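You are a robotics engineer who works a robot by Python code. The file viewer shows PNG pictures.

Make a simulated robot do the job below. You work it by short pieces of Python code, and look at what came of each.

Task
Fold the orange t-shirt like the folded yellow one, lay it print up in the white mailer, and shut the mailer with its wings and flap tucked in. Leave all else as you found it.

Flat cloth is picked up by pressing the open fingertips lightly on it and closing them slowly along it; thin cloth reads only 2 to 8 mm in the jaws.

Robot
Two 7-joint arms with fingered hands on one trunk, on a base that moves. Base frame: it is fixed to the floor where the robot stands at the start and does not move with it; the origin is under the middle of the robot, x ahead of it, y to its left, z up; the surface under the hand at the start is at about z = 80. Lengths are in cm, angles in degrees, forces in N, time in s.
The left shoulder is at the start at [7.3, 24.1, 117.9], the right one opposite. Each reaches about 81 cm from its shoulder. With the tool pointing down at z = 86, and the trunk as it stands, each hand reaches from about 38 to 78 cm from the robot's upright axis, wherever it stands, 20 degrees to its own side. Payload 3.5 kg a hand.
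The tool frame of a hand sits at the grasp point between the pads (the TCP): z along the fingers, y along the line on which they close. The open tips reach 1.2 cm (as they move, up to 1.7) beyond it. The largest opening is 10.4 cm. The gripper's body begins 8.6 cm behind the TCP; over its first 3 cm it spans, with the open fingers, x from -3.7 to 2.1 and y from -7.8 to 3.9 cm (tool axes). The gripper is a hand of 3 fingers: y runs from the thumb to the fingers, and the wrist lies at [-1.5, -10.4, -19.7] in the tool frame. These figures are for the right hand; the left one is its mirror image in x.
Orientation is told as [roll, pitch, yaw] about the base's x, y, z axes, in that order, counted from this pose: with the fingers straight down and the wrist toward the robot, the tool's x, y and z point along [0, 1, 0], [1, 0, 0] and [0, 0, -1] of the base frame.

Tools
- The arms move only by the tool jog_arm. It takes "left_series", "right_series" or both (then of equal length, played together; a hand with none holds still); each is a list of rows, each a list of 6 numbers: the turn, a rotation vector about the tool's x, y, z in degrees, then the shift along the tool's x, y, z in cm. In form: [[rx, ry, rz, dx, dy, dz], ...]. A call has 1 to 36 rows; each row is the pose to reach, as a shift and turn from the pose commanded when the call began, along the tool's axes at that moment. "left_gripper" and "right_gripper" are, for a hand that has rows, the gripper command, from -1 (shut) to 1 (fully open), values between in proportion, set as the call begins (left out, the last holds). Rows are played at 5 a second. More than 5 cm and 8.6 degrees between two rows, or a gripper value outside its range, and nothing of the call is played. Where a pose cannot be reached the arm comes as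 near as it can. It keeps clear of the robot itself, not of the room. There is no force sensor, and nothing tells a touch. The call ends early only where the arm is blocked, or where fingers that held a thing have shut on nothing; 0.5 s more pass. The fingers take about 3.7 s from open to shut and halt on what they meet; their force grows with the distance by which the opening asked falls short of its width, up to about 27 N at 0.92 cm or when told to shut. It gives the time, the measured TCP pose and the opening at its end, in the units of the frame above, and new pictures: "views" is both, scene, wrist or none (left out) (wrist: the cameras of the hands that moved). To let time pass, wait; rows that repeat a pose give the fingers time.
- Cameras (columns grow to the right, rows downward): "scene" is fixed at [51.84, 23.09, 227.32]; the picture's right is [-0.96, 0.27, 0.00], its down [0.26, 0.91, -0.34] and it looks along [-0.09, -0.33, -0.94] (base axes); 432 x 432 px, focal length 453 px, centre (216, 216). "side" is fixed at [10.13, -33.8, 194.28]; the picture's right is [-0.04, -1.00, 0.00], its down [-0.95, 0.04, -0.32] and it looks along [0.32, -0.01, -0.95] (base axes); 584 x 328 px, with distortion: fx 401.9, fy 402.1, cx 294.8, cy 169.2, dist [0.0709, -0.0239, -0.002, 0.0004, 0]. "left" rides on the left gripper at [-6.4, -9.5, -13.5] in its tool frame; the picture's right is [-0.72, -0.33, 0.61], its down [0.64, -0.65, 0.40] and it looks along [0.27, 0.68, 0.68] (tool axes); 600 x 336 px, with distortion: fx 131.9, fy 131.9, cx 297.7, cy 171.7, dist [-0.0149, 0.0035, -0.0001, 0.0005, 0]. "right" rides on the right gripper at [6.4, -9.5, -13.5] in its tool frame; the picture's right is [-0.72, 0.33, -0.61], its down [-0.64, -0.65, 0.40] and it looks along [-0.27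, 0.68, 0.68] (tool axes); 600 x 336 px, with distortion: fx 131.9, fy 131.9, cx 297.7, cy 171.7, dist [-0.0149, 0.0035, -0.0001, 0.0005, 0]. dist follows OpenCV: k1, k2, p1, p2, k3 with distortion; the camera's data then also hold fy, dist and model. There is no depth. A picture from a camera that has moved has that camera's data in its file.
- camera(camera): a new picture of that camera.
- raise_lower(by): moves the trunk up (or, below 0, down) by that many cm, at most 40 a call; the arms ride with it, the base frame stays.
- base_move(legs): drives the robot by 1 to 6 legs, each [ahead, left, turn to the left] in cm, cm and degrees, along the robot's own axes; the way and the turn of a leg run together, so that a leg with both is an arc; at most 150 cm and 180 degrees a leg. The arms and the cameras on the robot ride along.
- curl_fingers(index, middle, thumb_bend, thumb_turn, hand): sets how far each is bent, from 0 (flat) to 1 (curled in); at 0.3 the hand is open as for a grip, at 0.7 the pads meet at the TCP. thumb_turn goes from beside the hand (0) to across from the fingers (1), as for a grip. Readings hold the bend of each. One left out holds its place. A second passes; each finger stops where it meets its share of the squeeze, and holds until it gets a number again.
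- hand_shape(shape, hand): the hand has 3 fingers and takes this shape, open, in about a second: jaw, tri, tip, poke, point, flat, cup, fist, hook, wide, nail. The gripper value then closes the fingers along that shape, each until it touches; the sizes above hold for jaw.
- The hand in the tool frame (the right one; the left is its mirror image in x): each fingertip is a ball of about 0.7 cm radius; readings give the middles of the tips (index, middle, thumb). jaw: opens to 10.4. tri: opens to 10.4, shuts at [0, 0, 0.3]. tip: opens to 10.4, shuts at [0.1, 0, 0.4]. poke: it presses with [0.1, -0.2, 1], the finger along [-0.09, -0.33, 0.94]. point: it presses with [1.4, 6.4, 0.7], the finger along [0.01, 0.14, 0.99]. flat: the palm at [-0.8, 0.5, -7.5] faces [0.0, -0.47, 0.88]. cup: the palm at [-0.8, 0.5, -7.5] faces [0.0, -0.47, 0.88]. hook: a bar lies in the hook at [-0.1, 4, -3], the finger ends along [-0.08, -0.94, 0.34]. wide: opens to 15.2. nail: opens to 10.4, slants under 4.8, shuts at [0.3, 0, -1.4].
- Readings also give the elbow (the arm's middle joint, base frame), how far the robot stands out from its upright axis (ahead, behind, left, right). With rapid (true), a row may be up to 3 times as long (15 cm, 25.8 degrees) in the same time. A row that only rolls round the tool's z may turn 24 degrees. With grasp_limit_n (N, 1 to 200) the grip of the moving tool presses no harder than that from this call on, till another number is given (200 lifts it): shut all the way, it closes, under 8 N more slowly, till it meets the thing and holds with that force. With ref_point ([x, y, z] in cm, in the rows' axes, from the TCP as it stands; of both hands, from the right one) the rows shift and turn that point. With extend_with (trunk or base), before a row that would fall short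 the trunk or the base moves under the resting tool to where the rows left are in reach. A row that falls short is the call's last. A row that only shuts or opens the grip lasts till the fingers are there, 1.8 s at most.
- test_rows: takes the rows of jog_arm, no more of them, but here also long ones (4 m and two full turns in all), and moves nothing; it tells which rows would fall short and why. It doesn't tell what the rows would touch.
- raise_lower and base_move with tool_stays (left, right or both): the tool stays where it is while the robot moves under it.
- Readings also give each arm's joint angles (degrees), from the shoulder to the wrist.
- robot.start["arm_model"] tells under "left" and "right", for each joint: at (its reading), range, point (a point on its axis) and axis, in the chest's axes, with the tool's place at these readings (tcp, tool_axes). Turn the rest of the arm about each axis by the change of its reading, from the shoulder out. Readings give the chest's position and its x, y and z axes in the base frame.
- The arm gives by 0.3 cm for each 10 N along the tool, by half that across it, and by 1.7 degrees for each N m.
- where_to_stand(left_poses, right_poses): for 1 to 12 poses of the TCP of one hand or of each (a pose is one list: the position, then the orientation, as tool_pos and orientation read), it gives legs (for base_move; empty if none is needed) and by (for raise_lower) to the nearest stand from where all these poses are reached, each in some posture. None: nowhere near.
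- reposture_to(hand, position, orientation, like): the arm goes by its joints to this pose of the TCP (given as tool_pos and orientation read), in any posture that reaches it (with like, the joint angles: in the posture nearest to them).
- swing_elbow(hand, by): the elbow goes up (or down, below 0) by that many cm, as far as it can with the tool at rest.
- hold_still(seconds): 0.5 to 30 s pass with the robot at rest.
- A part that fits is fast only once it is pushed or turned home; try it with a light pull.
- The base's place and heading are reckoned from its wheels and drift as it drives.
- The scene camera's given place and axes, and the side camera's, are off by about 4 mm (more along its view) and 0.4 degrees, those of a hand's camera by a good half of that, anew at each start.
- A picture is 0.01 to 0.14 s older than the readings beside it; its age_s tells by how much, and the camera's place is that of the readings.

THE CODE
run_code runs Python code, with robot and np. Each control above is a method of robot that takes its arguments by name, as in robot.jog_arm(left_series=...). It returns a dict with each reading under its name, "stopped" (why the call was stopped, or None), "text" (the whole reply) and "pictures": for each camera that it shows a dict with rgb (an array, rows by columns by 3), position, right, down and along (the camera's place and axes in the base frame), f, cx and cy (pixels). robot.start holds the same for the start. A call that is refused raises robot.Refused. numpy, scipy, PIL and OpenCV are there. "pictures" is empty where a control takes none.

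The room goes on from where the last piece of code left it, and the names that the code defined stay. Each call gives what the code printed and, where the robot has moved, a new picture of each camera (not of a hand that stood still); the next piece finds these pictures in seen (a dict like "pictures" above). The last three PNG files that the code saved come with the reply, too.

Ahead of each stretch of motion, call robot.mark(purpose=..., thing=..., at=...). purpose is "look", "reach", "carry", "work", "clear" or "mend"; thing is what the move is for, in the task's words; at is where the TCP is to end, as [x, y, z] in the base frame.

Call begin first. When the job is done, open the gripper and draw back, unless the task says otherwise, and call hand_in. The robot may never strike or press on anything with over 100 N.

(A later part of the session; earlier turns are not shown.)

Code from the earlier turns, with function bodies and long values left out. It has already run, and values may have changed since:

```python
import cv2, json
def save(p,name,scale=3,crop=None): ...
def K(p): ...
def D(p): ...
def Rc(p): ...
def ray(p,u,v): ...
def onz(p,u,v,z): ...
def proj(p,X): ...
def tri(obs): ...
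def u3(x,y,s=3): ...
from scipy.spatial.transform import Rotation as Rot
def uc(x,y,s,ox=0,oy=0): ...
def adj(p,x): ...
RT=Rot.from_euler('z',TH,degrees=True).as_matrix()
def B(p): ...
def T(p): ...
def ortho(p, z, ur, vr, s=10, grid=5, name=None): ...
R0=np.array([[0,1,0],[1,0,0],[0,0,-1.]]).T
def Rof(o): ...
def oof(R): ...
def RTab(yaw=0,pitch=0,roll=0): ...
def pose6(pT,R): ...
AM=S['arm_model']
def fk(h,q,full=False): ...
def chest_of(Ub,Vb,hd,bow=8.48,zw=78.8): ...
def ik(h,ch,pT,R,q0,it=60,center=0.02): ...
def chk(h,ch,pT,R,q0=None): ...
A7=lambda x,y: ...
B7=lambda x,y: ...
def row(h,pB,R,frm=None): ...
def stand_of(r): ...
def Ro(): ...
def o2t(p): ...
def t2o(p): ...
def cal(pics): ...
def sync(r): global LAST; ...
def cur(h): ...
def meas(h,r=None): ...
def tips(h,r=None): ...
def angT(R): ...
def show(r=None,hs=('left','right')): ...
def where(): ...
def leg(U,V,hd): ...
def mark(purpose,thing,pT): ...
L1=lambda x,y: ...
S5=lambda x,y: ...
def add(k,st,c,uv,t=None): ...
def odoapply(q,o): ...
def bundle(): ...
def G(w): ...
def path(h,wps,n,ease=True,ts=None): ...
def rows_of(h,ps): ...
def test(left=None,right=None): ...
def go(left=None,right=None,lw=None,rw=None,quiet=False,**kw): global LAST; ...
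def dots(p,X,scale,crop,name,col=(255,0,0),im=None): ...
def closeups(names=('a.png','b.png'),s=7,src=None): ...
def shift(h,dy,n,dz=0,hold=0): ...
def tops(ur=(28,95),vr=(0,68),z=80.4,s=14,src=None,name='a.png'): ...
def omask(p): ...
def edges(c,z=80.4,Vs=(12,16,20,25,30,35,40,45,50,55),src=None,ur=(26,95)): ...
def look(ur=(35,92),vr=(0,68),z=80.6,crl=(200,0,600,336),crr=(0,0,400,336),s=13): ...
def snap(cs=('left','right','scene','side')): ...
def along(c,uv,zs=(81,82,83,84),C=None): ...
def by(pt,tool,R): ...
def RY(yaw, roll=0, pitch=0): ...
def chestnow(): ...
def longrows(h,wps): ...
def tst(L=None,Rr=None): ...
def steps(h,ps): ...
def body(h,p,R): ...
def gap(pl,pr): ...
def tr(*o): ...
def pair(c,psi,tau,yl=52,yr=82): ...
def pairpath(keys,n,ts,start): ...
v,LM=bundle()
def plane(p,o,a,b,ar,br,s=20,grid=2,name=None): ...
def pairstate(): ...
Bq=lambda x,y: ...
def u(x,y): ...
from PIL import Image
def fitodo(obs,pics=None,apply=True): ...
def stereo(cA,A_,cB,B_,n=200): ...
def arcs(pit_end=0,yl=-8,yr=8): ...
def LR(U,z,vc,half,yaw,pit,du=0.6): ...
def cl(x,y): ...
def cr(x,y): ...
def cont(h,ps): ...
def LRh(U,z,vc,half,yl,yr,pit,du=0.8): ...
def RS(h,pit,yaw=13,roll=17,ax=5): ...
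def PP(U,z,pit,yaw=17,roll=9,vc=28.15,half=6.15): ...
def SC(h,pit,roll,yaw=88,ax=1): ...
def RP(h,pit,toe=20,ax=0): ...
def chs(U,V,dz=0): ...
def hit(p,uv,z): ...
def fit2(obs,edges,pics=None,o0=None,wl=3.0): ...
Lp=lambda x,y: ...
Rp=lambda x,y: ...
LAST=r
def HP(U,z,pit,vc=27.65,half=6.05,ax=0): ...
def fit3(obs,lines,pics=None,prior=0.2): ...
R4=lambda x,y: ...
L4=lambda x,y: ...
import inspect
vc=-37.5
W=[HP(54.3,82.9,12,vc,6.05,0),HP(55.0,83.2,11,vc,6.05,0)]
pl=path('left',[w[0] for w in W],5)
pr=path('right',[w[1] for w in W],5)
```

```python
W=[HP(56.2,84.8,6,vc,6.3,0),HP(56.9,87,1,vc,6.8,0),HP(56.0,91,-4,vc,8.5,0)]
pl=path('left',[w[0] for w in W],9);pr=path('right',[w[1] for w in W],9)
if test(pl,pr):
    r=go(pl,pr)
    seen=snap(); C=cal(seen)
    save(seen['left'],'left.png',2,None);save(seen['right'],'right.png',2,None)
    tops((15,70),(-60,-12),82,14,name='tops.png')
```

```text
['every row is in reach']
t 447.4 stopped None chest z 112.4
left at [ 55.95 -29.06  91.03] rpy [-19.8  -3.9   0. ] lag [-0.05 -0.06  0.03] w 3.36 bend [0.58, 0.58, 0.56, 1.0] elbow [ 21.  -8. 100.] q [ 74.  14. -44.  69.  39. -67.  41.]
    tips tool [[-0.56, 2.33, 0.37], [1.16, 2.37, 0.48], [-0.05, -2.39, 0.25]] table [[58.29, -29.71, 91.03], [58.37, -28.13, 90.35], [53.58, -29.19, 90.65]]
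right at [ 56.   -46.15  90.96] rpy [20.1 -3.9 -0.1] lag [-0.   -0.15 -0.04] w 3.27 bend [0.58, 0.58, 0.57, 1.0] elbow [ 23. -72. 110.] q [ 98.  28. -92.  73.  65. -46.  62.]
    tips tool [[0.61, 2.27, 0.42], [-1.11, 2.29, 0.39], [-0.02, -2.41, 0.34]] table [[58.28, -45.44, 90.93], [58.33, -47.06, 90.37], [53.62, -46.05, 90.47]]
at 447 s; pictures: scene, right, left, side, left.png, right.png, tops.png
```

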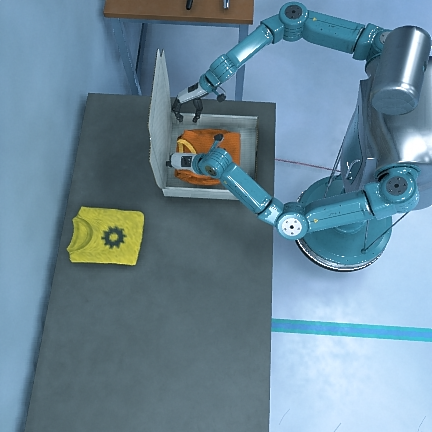

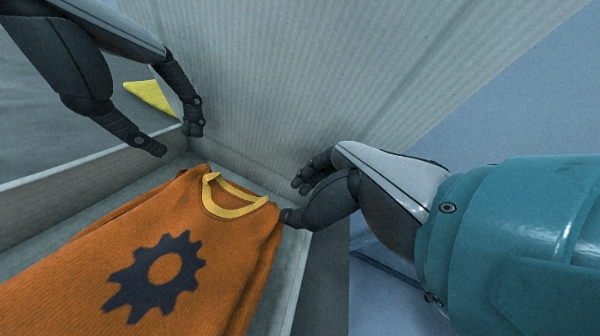

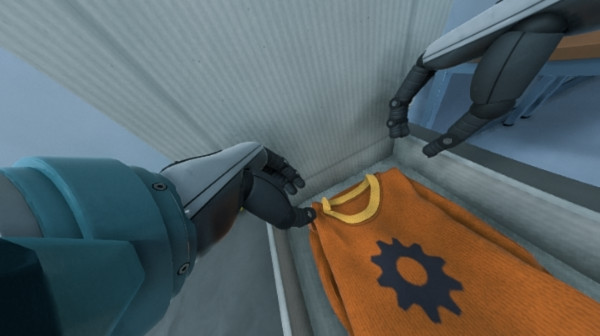

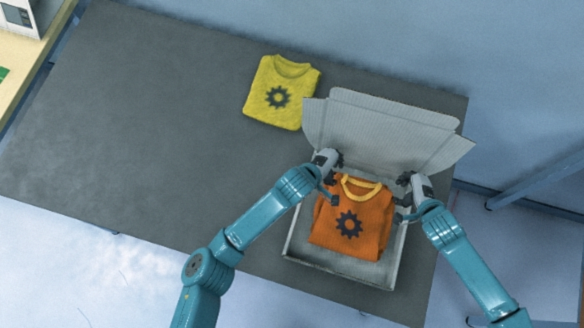

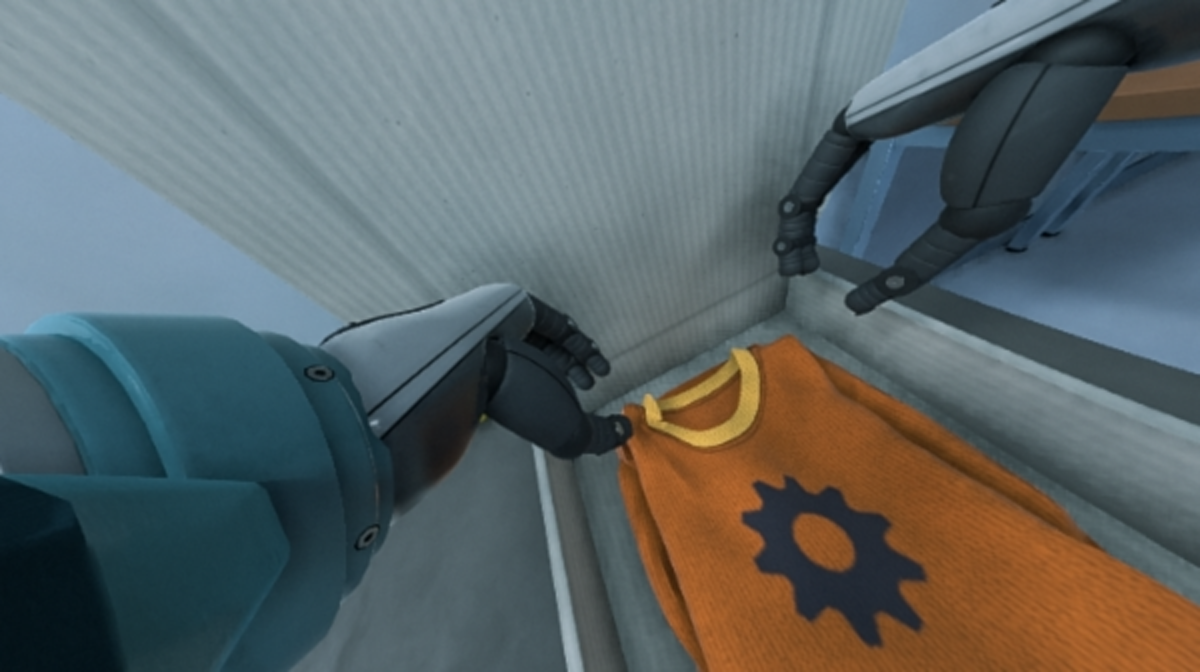

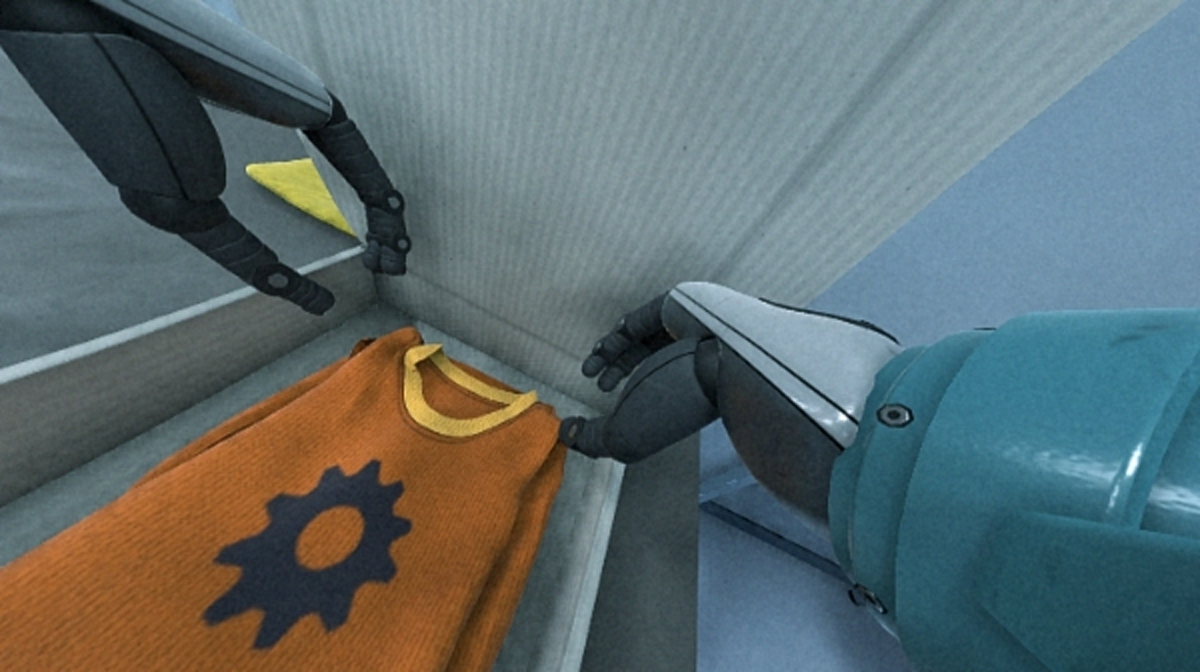

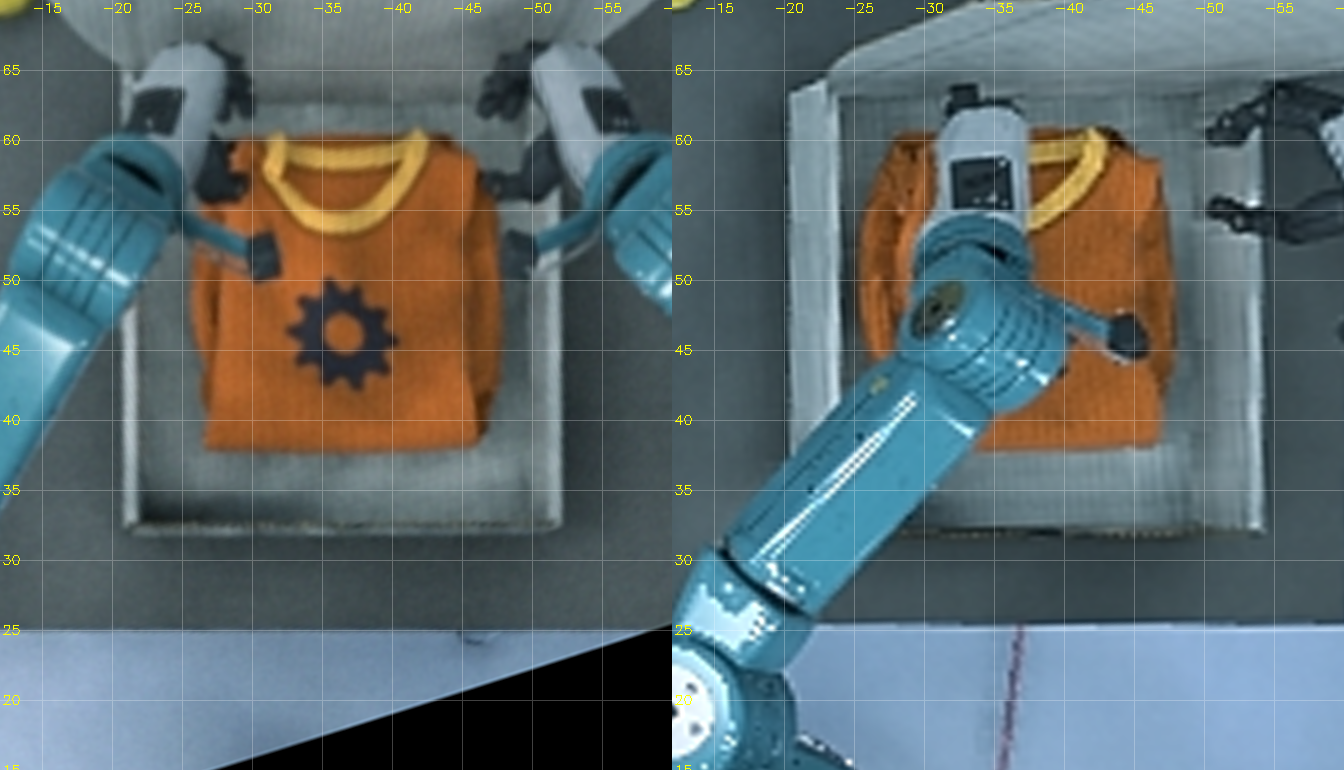

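```python
save(seen['left'],'left.png',5,(270,140,470,280));save(seen['right'],'right.png',5,(130,130,330,270))
save(seen['side'],'side.png',8,(280,150,430,300))
```

```text
at 447 s; pictures: left.png, right.png, side.png
```

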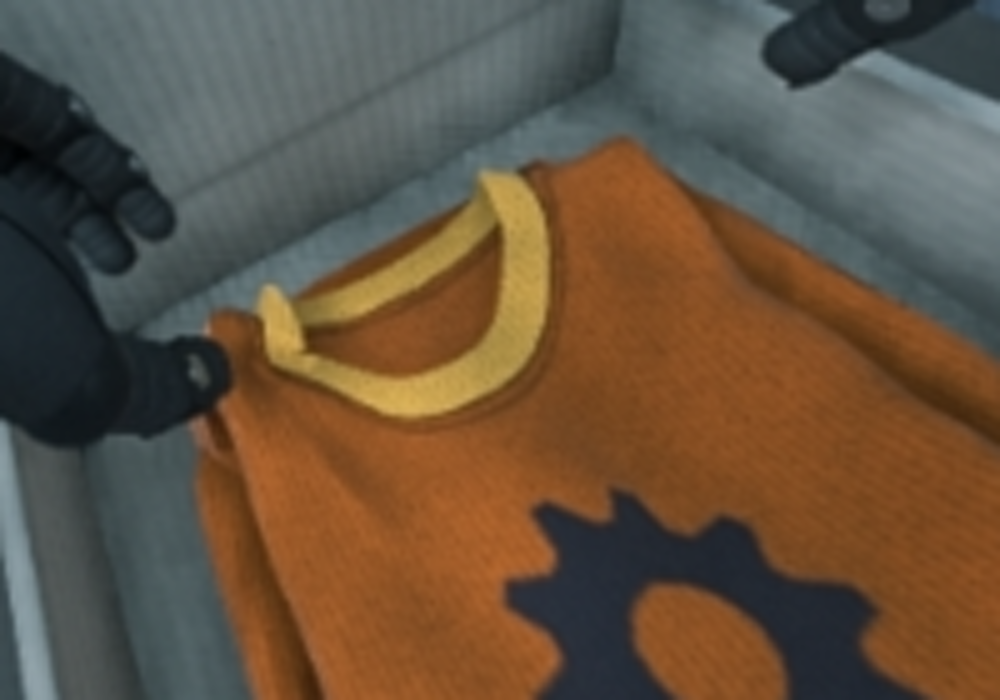

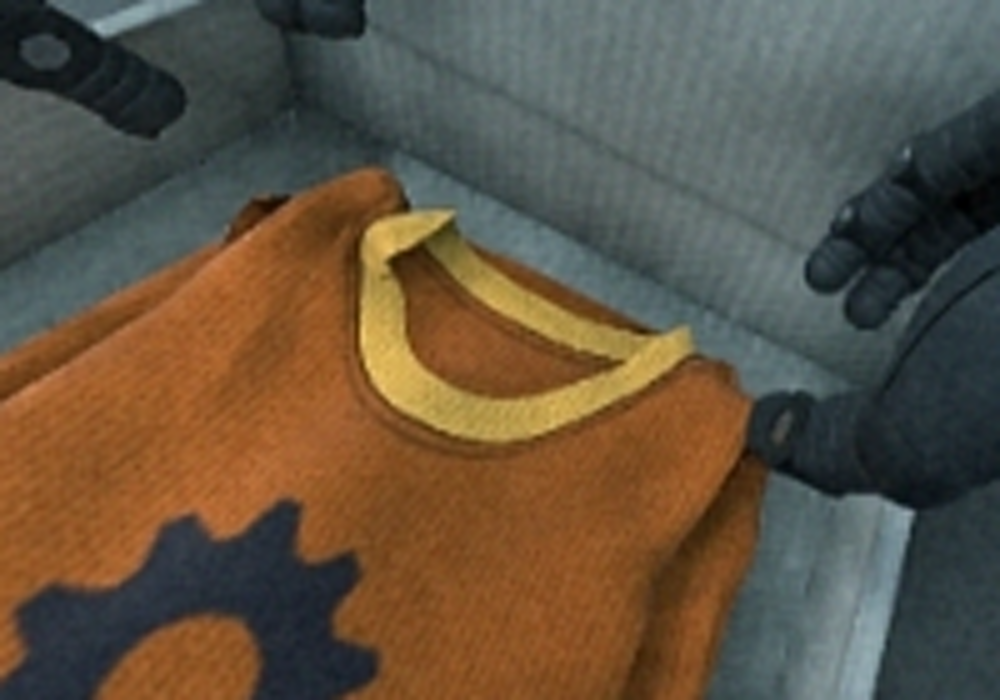

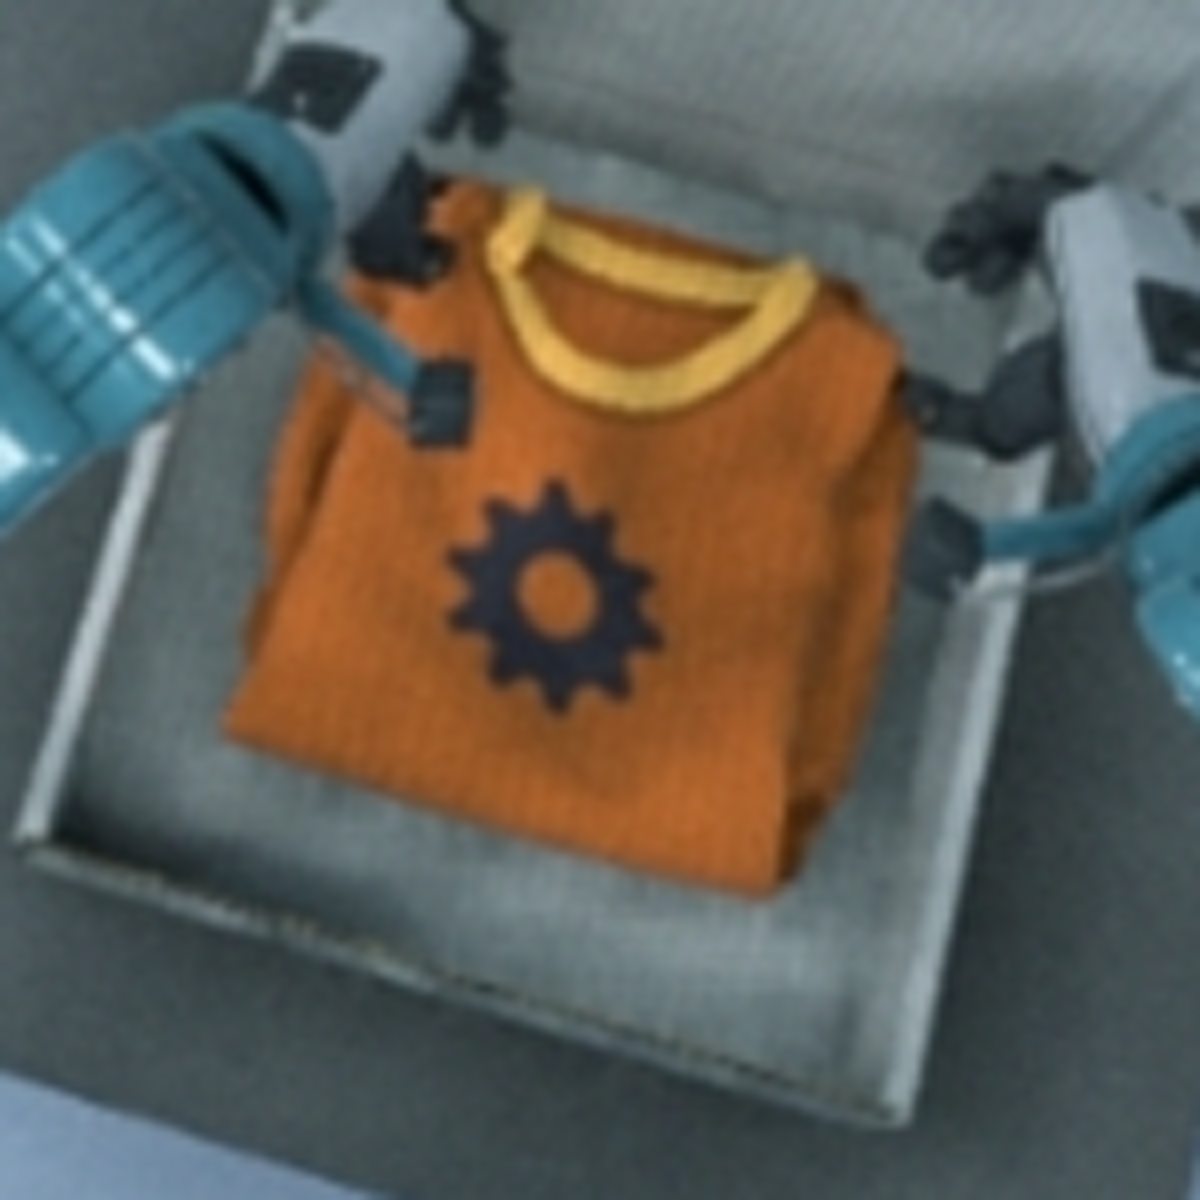

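```python
L=lambda x,y:('left',uc(x,y,5,270,140));Rr=lambda x,y:('right',uc(x,y,5,130,130));S=lambda x,y:('side',uc(x,y,8,280,150))
print('collar tip L',tr(L(270,286),Rr(455,210)))
print('collar tip R',tr(L(482,170),Rr(688,326)))
print('collar front',tr(L(450,412),Rr(440,436)))
print('shoulder R',tr(L(625,138),Rr(755,405)))
print('shoulder L',tr(L(212,316),Rr(385,170)))
print('gear',tr(L(708,655),Rr(182,692)),tr(L(708,655),S(557,593)))
print('floor corner R',hit(C['left'],uc(615,72,5,270,140),80.4),'floor corner L',hit(C['right'],uc(298,105,5,130,130),80.4))
for n,p in(('foldL',(224,735)),('foldR',(772,898)),('tipL',(535,190)),('tipR',(805,260))): print(n,hit(C['side'],uc(*p,8,280,150),82))
for n,p in(('bfl',(18,845)),('bfr',(905,1125))): print(n,hit(C['side'],uc(*p,8,280,150),86.5),LM[n])
print(LM)
```

```text
collar tip L (array([ 59.54, -32.16,  82.96]), [0.03, 0.03])
collar tip R (array([ 60.32, -41.98,  82.04]), [0.06, 0.06])
collar front (array([ 53.93, -35.91,  78.2 ]), [0.2, 0.2])
shoulder R (array([ 57.67, -45.72,  83.7 ]), [0.09, 0.09])
shoulder L (array([ 59.07, -29.65,  83.83]), [0.04, 0.04])
gear (array([ 45.29, -36.66,  82.52]), [0.13, 0.13]) (array([ 45.52, -36.19,  84.7 ]), [0.16, 0.16])
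floor corner R [ 62.75 -50.48] floor corner L [ 62.17 -22.14]
foldL [ 37.97 -26.73]
foldR [ 38.29 -46.12]
tipL [ 60.48 -31.9 ]
tipR [ 60.79 -41.95]
bfl [ 31.8  -21.35] [ 31.3  -21.35  86.5 ]
bfr [ 31.98 -51.07] [ 31.31 -51.18  86.44]
{'hemfar': array([78.25, 10.01, 80.25]), 'hemnear': array([42.07, 10.02, 80.15]), 'fsl': array([82.19, 37.82, 80.3 ]), 'fst': array([88.5 , 48.01, 80.24]), 'nsl': array([38.07, 37.77, 80.2 ]), 'nst': array([31.87, 47.93, 80.09]), 'tfr': array([ 97.08, -61.91,  79.81]), 'gear': array([78.75, -4.54, 81.29]), 'bfl': array([ 31.3 , -21.35,  86.5 ]), 'bbl': array([ 62.68, -21.39,  86.59]), 'bbr': array([ 62.66, -51.09,  86.37]), 'npit': array([41.7 , 38.95, 80.35]), 'nsh': array([44.52, 55.34, 80.19]), 'fpit': array([78.57, 39.13, 80.13]), 'tnr': array([ 25.18, -62.11,  79.82]), 'wingL': array([ 62.71, -17.14, 114.94]), 'wingR': array([ 62.56, -55.14, 115.07]), 'lidL': array([ 62.72, -22.5 , 117.54]), 'lidR': array([ 62.75, -49.91, 117.65]), 'bfr': array([ 31.31, -51.18,  86.44])}
at 447 s; pictures: none, as the robot has not moved
```

```python
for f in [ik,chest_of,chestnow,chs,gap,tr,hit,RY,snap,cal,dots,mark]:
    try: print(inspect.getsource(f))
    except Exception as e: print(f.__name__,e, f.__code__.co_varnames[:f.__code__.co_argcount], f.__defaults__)
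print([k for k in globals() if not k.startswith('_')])
save(seen['left'],'left.png',6,(370,0,600,180));save(seen['right'],'right.png',6,(0,0,230,180))
```

```text
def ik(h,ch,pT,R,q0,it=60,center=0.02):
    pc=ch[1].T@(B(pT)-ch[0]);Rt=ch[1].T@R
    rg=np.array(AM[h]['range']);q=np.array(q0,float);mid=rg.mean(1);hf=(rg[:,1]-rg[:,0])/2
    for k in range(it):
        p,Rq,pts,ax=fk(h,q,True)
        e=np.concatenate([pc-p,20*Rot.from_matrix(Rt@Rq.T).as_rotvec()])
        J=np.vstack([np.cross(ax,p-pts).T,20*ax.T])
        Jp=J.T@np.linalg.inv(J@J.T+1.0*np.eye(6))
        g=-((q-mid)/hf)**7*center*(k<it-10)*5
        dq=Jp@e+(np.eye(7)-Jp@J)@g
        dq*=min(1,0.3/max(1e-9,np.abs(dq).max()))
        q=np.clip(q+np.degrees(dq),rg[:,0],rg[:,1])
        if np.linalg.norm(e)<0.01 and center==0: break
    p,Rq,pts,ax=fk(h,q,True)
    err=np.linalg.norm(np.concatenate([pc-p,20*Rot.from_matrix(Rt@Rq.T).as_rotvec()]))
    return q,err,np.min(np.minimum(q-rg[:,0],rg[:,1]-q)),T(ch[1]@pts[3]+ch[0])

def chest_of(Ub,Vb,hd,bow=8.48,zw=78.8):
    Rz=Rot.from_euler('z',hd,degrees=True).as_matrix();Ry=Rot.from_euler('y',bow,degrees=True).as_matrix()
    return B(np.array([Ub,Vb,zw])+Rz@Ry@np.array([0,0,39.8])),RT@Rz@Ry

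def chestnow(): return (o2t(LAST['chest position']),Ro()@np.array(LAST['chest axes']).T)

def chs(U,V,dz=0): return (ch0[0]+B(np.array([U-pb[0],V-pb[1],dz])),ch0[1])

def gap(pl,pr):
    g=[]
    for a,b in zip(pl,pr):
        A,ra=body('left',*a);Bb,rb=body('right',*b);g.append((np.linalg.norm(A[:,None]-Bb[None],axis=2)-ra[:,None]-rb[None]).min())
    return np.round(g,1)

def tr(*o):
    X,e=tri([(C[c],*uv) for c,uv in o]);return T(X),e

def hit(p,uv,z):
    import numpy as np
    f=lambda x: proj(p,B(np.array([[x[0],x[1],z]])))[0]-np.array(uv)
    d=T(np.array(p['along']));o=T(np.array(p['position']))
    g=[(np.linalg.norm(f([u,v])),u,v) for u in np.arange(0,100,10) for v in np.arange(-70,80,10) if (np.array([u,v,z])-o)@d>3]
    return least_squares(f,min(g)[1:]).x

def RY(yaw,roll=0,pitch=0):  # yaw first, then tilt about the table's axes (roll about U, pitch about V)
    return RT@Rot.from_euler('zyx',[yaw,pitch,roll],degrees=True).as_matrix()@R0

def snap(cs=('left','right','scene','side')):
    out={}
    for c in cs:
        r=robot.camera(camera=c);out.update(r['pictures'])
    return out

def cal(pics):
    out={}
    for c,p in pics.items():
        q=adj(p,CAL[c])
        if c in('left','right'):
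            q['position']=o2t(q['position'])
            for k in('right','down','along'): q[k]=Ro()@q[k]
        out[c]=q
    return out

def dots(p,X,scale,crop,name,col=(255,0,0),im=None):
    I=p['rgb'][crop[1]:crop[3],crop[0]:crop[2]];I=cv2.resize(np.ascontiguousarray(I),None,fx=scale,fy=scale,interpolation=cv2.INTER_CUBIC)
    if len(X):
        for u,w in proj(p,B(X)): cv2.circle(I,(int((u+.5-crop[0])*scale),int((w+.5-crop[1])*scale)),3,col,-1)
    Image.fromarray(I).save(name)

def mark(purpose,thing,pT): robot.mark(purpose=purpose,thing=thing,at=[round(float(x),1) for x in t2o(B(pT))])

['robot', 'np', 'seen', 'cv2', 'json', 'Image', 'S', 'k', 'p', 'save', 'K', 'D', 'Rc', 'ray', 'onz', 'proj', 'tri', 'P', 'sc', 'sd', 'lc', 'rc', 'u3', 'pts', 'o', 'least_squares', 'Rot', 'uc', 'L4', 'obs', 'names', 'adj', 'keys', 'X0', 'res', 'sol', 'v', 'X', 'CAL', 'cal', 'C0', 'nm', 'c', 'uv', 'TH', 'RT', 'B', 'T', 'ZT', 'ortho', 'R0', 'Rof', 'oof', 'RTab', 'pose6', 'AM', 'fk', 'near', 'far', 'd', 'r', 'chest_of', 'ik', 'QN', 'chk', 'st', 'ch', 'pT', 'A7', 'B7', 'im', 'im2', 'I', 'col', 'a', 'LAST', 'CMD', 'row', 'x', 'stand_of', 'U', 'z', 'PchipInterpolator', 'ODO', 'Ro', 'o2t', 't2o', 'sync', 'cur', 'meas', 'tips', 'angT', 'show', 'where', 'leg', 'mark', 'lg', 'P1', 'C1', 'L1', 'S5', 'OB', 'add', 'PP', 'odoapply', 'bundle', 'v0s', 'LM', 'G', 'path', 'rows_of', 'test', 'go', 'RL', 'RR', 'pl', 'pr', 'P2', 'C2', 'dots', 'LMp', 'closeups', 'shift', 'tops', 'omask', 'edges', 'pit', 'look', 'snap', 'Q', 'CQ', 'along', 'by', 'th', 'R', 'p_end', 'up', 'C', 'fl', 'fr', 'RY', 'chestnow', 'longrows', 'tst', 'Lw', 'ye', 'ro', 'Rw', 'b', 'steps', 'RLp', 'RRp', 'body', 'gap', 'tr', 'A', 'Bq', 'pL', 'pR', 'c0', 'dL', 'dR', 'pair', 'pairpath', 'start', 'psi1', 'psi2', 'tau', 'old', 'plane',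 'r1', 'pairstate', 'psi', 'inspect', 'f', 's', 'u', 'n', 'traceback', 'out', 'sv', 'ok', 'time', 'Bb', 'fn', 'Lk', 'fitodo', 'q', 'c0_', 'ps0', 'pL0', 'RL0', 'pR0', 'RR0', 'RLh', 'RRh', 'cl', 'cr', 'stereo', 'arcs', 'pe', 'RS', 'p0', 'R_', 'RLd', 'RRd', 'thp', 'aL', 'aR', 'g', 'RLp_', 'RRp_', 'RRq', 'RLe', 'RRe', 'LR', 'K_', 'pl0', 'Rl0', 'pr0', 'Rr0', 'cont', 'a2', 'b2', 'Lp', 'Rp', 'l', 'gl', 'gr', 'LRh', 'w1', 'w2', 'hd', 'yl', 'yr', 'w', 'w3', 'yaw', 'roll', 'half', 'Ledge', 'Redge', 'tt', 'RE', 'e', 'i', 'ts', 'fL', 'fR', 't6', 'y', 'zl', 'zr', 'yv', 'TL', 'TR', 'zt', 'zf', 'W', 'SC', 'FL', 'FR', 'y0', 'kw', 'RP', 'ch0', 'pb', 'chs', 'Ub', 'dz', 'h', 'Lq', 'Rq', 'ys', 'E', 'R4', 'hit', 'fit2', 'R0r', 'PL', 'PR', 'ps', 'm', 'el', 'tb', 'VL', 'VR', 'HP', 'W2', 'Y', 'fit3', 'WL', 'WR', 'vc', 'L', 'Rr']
at 447 s; pictures: left.png, right.png
```

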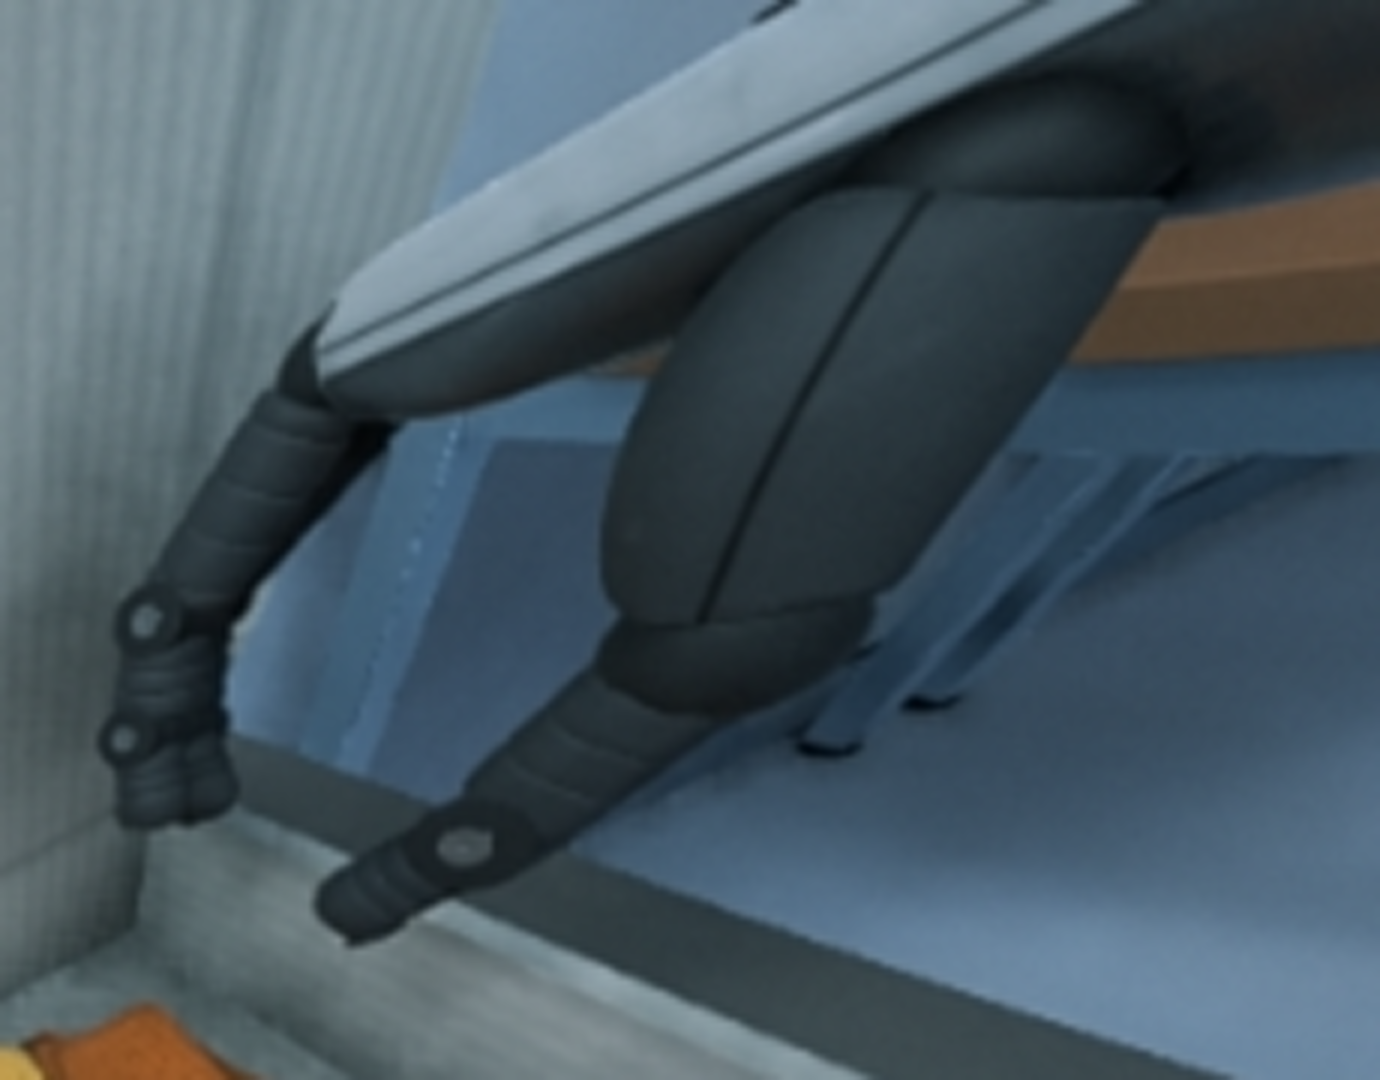

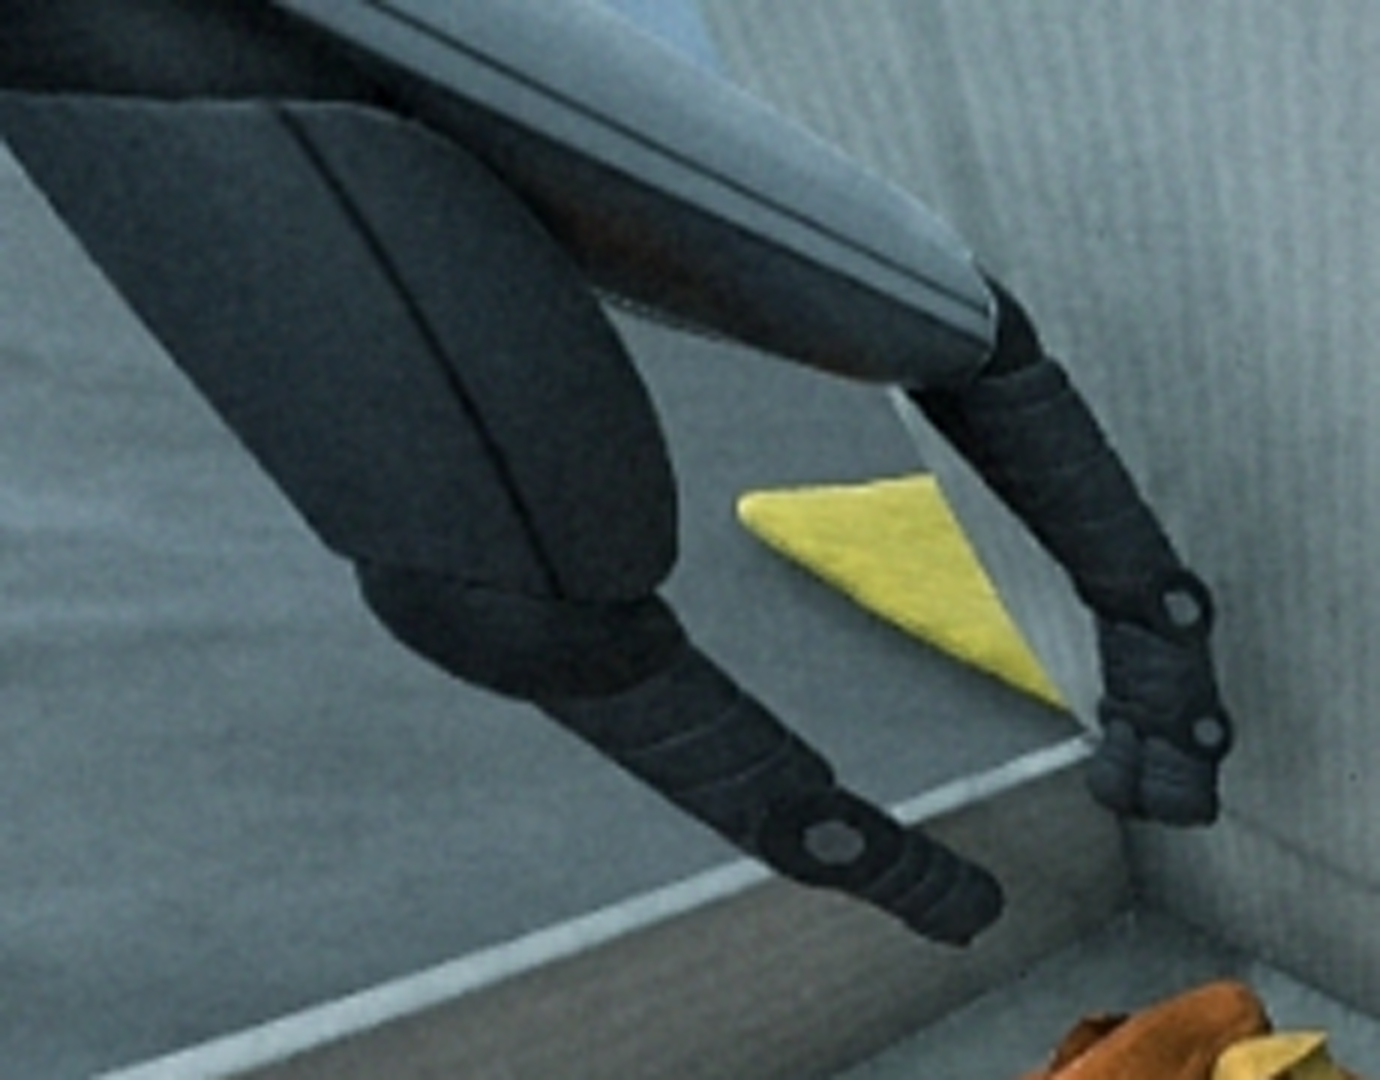

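```python
def profile(h,cam,x,name,s=50):
    p,R=cur(h);p=p+np.array([0,-0.13,0])
    ys=np.arange(-9,9,1/s);zs=np.arange(-15,3,1/s);Yg,Zg=np.meshgrid(ys,zs)
    X=B(p)+(R@np.stack([np.full(Yg.size,x),Yg.ravel(),Zg.ravel()])).T
    uv=proj(C[cam],X).reshape(len(zs),len(ys),2).astype(np.float32)
    I=cv2.remap(np.ascontiguousarray(C[cam]['rgb']),uv[...,0],uv[...,1],cv2.INTER_CUBIC)
    I=np.clip(255*(I/255.)**0.65,0,255).astype(np.uint8)
    for k in range(-9,9):
        cv2.line(I,((k+9)*s,0),((k+9)*s,I.shape[0]),(255,255,0),1);cv2.putText(I,str(k),((k+9)*s+2,12),0,0.45,(255,0,0),1)
    for k in range(-15,3):
        cv2.line(I,(0,(k+15)*s),(I.shape[1],(k+15)*s),(255,255,0),1);cv2.putText(I,str(k),(2,(k+15)*s-2),0,0.45,(255,0,0),1)
    Image.fromarray(I).save(name)
profile('right','left',1.6,'p1.png');profile('right','left',0.3,'p2.png')
```

```text
at 447 s; pictures: p1.png, p2.png
```

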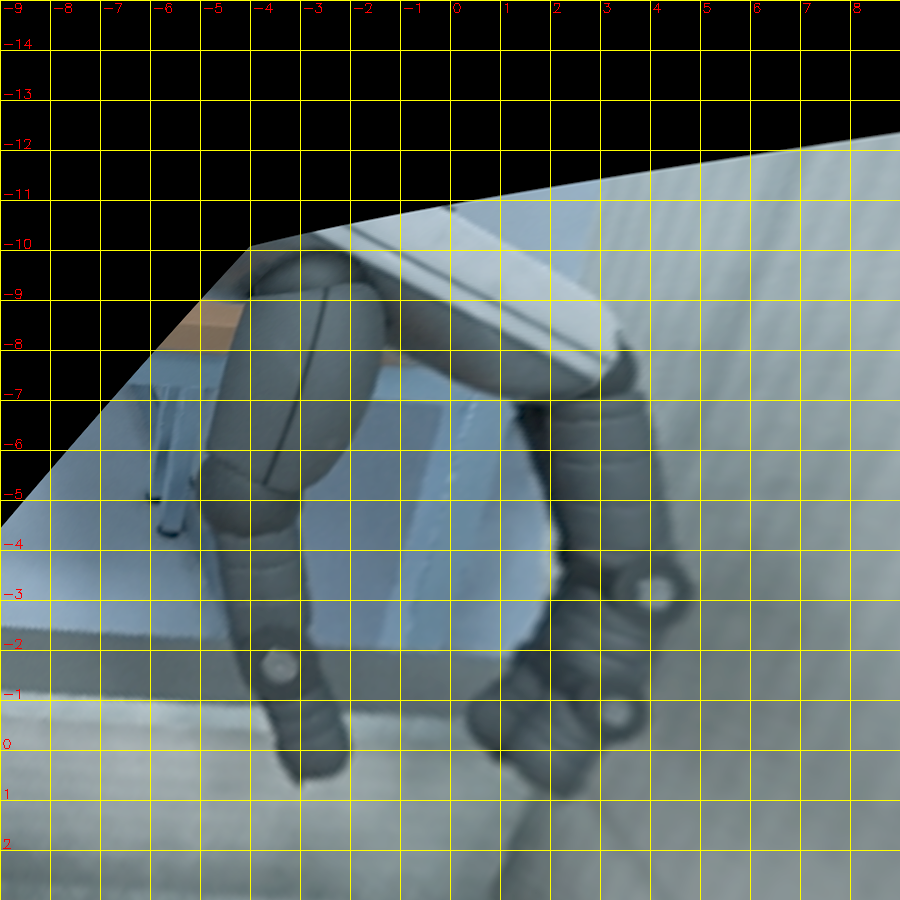

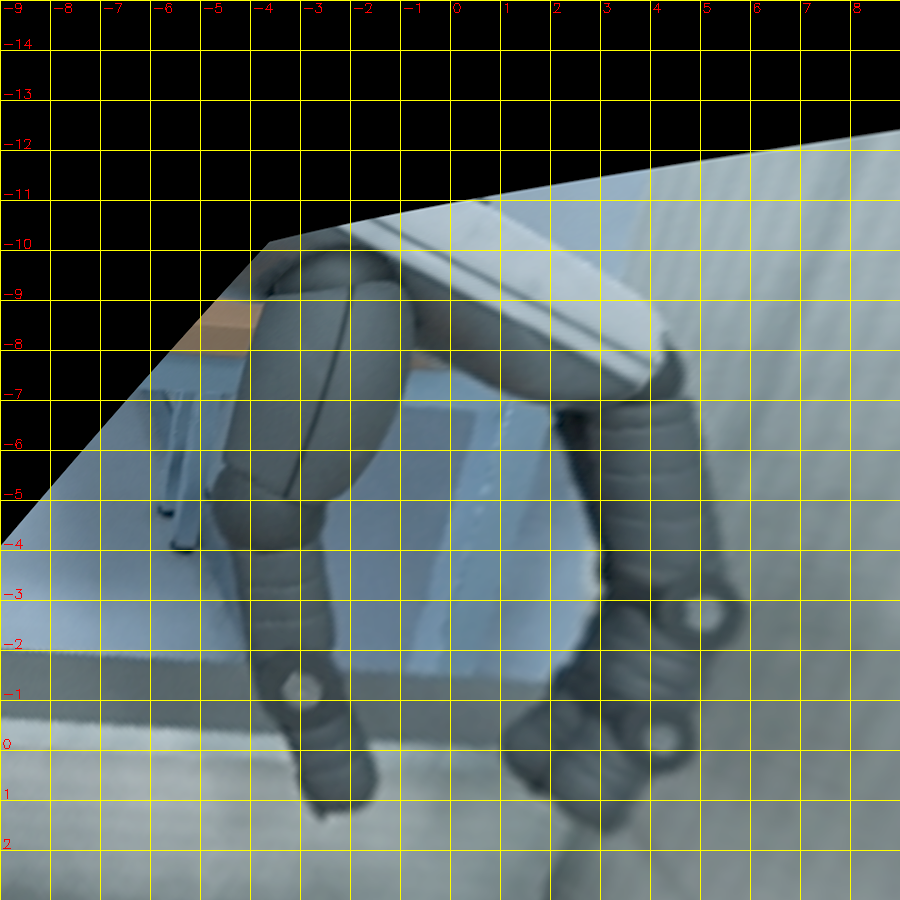

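```python
def RW(h,psi,tilt=0):
    s=1 if h=='left' else -1
    return RT@(Rot.from_euler('z',s*psi,degrees=True)*Rot.from_euler('x',-s*(90-tilt),degrees=True)).as_matrix()@R0
print(T(RW('left',20,20).T).round(2))
ch=chestnow();print(T(ch[0]))
print([k for k in LAST.keys()])
qL=np.array([74,14,-44,69,39,-67,41.]);qR=np.array([98,28,-92,73,65,-46,62.])
print(AM['left']['range'],AM['right']['range'])
for psi,tilt in((10,0),(10,25),(20,0),(20,25),(30,25),(60,25),(75,10)):
    print(psi,tilt,end=' ');chk('left',ch,np.array([63.2,-22.4,111]),RW('left',psi,tilt),qL)
    print(psi,tilt,end=' ');chk('right',ch,np.array([63.2,-53,111]),RW('right',psi,tilt),qR)
for pit in(-20,-30,-40,-50):
  for toe in(0,20):
    p,R=by([64.8,-45,122],[0,2.8,0.4],RP('right',pit,toe));print(pit,toe,end=' ');chk('right',ch,p.round(1),R,qR)
```

```text
[[-0.12  0.32 -0.94]
 [ 0.94  0.34 -0.  ]
 [ 0.32 -0.88 -0.34]]
[ -7.62 -37.27 112.4 ]
['stopped', 'text', 'time', 'left_tool_pos', 'left_orientation', 'left_gripper_width', 'left_shape', 'left_bend', 'left_fingertips', 'left_joint angles', 'left_elbow', 'right_tool_pos', 'right_orientation', 'right_gripper_width', 'right_shape', 'right_bend', 'right_fingertips', 'right_joint angles', 'right_elbow', "left joints allow a turn about the tool's z of", "right joints allow a turn about the tool's z of", 'trunk travel left (down, up)', 'robot x, y, heading', 'stands out', 'chest position', 'chest axes', 'pictures']
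[[-66.0, 170.0], [-23.0, 147.0], [-147.0, 147.0], [2.0, 144.0], [-164.0, 164.0], [-115.0, 115.0], [-172.0, 172.0]] [[-66.0, 170.0], [-23.0, 147.0], [-147.0, 147.0], [2.0, 144.0], [-164.0, 164.0], [-115.0, 115.0], [-172.0, 172.0]]
10 0 left [ 63.2 -22.4 111. ] err 0.00 margin 34 [ 79.  11.  -9.  41.  87. -50.  25.] elbow [ 22.  -7. 103.]
10 0 right [ 63.2 -53.  111. ] err 0.00 margin 45 [ 81.  25. -36.  47. 114. -39.  25.] elbow [ 22. -72. 104.]
10 25 left [ 63.2 -22.4 111. ] err 0.00 margin 36 [ 90.  13. -21.  39.  69. -58.  32.] elbow [ 23.  -7. 109.]
10 25 right [ 63.2 -53.  111. ] err 0.00 margin 43 [ 97.  28. -60.  45. 104. -45.  36.] elbow [ 23. -73. 111.]
20 0 left [ 63.2 -22.4 111. ] err 0.00 margin 36 [ 71.  13. -13.  60.  71. -39.  46.] elbow [21. -7. 99.]
20 0 right [ 63.2 -53.  111. ] err 0.00 margin 57 [ 81.  34. -53.  64. 104. -17.  51.] elbow [ 20. -76. 104.]
20 25 left [ 63.2 -22.4 111. ] err 0.00 margin 38 [ 83.  15. -22.  57.  55. -56.  54.] elbow [ 22.  -6. 105.]
20 25 right [ 63.2 -53.  111. ] err 0.00 margin 58 [ 99.  35. -71.  61.  87. -34.  66.] elbow [ 21. -76. 112.]
30 25 left [ 63.2 -22.4 111. ] err 0.00 margin 38 [ 79.  15. -24.  68.  38. -57.  72.] elbow [ 22.  -6. 103.]
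30 25 right [ 63.2 -53.  111. ] err 0.00 margin 60 [ 99.  37. -73.  71.  60. -36.  98.] elbow [ 21. -77. 112.]
60 25 left [ 63.2 -22.4 111. ] err 0.00 margin 29 [ 77.   6. -29.  76.  -5. -73. 108.] elbow [ 22. -11. 102.]
60 25 right [ 63.2 -53.  111. ] err 0.00 margin 41 [ 91.  25. -60.  80.  16. -72. 131.] elbow [ 23. -71. 108.]
75 10 left [ 63.2 -22.4 111. ] err 0.00 margin 19 [ 69.  -4. -26.  74. -35. -68. 128.] elbow [ 21. -16.  98.]
75 10 right [ 63.2 -53.  111. ] err 0.00 margin 33 [ 75.  10. -41.  79. -22. -76. 139.] elbow [ 23. -64. 100.]
-20 0 right [ 62.  -45.  121.4] err 0.00 margin 18 [126.  -4. -83.  20.  68. -63.  28.] elbow [ 22. -56. 125.]
-20 20 right [ 62.  -45.1 121.4] err 0.00 margin 34 [122.  11. -77.  39.  77. -57.  35.] elbow [ 23. -64. 123.]
-30 0 right [ 62.2 -45.  120.9] err 0.00 margin 33 [123.  10. -85.  51.  53. -61.  50.] elbow [ 23. -63. 123.]
-30 20 right [ 62.2 -45.1 120.9] err 0.00 margin 43 [118.  20. -80.  58.  64. -48.  50.] elbow [ 23. -68. 121.]
-40 0 right [ 62.4 -45.  120.5] err 0.00 margin 39 [120.  16. -87.  65.  38. -59.  64.] elbow [ 23. -66. 121.]
-40 20 right [ 62.4 -45.1 120.5] err 0.00 margin 48 [115.  25. -82.  69.  47. -41.  64.] elbow [ 23. -71. 119.]
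-50 0 right [ 62.7 -45.  120.1] err 0.00 margin 42 [116.  19. -88.  73.  21. -58.  76.] elbow [ 23. -68. 119.]
-50 20 right [ 62.7 -45.1 120.1] err 0.00 margin 50 [110.  27. -81.  75.  26. -37.  77.] elbow [ 23. -72. 117.]
at 447 s; pictures: none, as the robot has not moved
```

```python
BOX=dict(Uh=63.2,zh=86.5,Vc=-36.2,hw=13.5,L=31.0,Uf=32.0)
def lidframe(th):
    t=np.radians(th);s=np.array([-np.cos(t),0,np.sin(t)]);n=np.array([np.sin(t),0,np.cos(t)]) # along lid, outer normal
    return np.array([BOX['Uh'],BOX['Vc'],BOX['zh']]),s,n
def wingpt(h,th,phi,sl,r,off=0):
    O,s,n=lidframe(th);e=np.array([0,1. if h=='left' else -1.,0]);f=np.radians(phi)
    return O+sl*s+BOX['hw']*e+r*(np.cos(f)*e-np.sin(f)*n)+off*(np.sin(f)*e+np.cos(f)*n)
def flappt(th,phi,v,r,off=0):
    O,s,n=lidframe(th);f=np.radians(phi)
    return O+BOX['L']*s+np.array([0,v,0])+r*(np.cos(f)*s-np.sin(f)*n)+off*(np.sin(f)*s+np.cos(f)*n)
def wwid(sl): return np.interp(sl,[0.4,0.5,5.5,9.5,12.5,28.5,30.3],[0,1,3.3,4.6,5.5,5.5,0])
def panels(th=90,pL=0,pR=0,pF=0,d=0.4):
    O,s,n=lidframe(th);out={}
    out['lid']=np.array([O+a*s+[0,v,0] for a in np.arange(0,31.01,d) for v in np.arange(-13.5,13.51,d)])
    for h,ph in(('left',pL),('right',pR)):
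        out['w'+h[0]]=np.array([wingpt(h,th,ph,a,r) for a in np.arange(0.5,30.3,d) for r in np.linspace(0,wwid(a),12)])
    out['flap']=np.array([flappt(th,pF,v,r) for v in np.arange(-13.3,13.31,d) for r in np.linspace(0,5.6,14)])
    w=[[u,BOX['Vc']+v,z] for u in np.arange(BOX['Uf']-.2,BOX['Uh'],d) for v in(-14.9,-14.1,14.1,14.9) for z in np.arange(80.5,86.51,1)]
    w+=[[u,BOX['Vc']+v,z] for u in(BOX['Uf'],BOX['Uh']) for v in np.arange(-14.9,14.9,d) for z in np.arange(80.5,86.51,.5)]
    out['walls']=np.array(w);return out
from scipy.spatial import cKDTree
def skel(h,w):
    s=1 if h=='right' else -1;f=lambda a:np.array([np.interp(w,[0,3.3,10.4],[x[i] for x in a]) for i in(0,1)])
    tip=f([(.7,.4),(2.3,.4),(5.9,.35)]);dip=f([(2,-.5),(3.3,-.8),(6.3,-1.2)]);pip=f([(3.2,-2.9),(4,-3.2),(6,-3.9)]);mcp=np.array([3,-7.7])
    tt=f([(-.8,.3),(-2.4,.35),(-6,.2)]);ip=f([(-1.9,-1.2),(-3.1,-1.3),(-5.8,-1.7)]);tm=f([(-3.2,-4.6),(-3.7,-4.8),(-5,-5.1)]);tb=np.array([-2.5,-9.5])
    S_={}
    def seg(P,xs,rs):
        o=[]
        for i in range(len(P)-1):
            for t in np.linspace(0,1,6): o.append([s*(xs[i]*(1-t)+xs[i+1]*t),*(P[i]*(1-t)+P[i+1]*t),rs[i]*(1-t)+rs[i+1]*t])
        return np.array(o)
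    S_['index']=seg([tip,dip,pip,mcp],[.6,.7,.9,1.2],[.7,.75,.85,.9]);S_['middle']=seg([tip,dip,pip,mcp],[-1.1,-1.15,-1.3,-1.6],[.7,.75,.85,.9])
    S_['thumb']=seg([tt,ip,tm,tb],[0,.1,.4,.8],[.7,.8,1.1,1.5])
    P=[np.array(x,float) for x in((2,-8.5),(-3,-11.5),(-6,-14))]
    S_['palm']=np.vstack([seg(P,[x]*3,[1.6,1.8,2.2]) for x in(.7,-1.7)])
    S_['arm']=np.array([[-1*s,-7,-15.5,3.6],[-1.5*s,-10.4,-19.7,5],[6.4*s,-9.5,-13.5,2.3]])
    return S_
def clr(h,ps,w,P=None,verbose=True):
    P=P or panels();K_={k:cKDTree(v) for k,v in P.items()};out=[]
    for i,(p,R) in enumerate(ps):
        best=[]
        for n_,a in skel(h,w if np.isscalar(w) else w[i]).items():
            X=p+T((R@a[:,:3].T).T)
            for k,t in K_.items(): best.append(((t.query(X)[0]-a[:,3]).min()-0.15,n_,k))
        b=min(best);out.append('%.1f %s/%s'%(b[0],b[1][:2],b[2]))
    if verbose: print(h,out)
    return out
RLc=RW('left',12,12);RRf=RP('right',-30,5)
pl=path('left',[([53.5,-23,99],RW('left',8,50)),([55.5,-14.3,108],RW('left',12,22)),([60,-12.8,111.5],RLc),([62.7,-14.3,111.8],RLc)],20)
pr=path('right',[([53.5,-46,100],RP('right',-15,15)),([54,-45.5,117],RP('right',-27,8)),([58.3,-45,124.8],RRf),([62.0,-45,124.6],RRf)],20)
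print(steps('left',pl),steps('right',pr),gap(pl,pr).min());clr('left',pl,5);clr('right',pr,4.5);test(pl,pr)
```

```text
(np.float64(2.03), np.float64(4.39)) (np.float64(2.63), np.float64(2.37)) 9.8
left ['2.3 mi/lid', '2.7 in/lid', '3.2 in/lid', '3.6 in/lid', '4.0 in/lid', '4.3 in/wl', '4.5 in/wl', '4.5 in/wl', '4.4 in/wl', '4.4 in/wl', '4.3 in/wl', '4.4 in/wl', '4.5 in/wl', '4.5 in/wl', '4.2 in/wl', '3.8 in/wl', '3.7 in/wl', '3.6 in/wl', '3.3 in/wl', '3.2 in/wl']
right ['2.6 mi/lid', '3.2 mi/lid', '3.9 mi/lid', '4.6 mi/lid', '5.1 mi/lid', '5.3 mi/lid', '5.3 mi/lid', '5.4 mi/lid', '5.4 mi/lid', '5.4 mi/lid', '5.4 mi/lid', '5.3 mi/lid', '5.2 mi/flap', '4.7 mi/flap', '3.9 mi/flap', '3.2 mi/flap', '2.8 mi/flap', '2.1 mi/flap', '1.8 mi/flap', '2.1 mi/flap']
['every row is in reach']
at 447 s; pictures: scene, side
```

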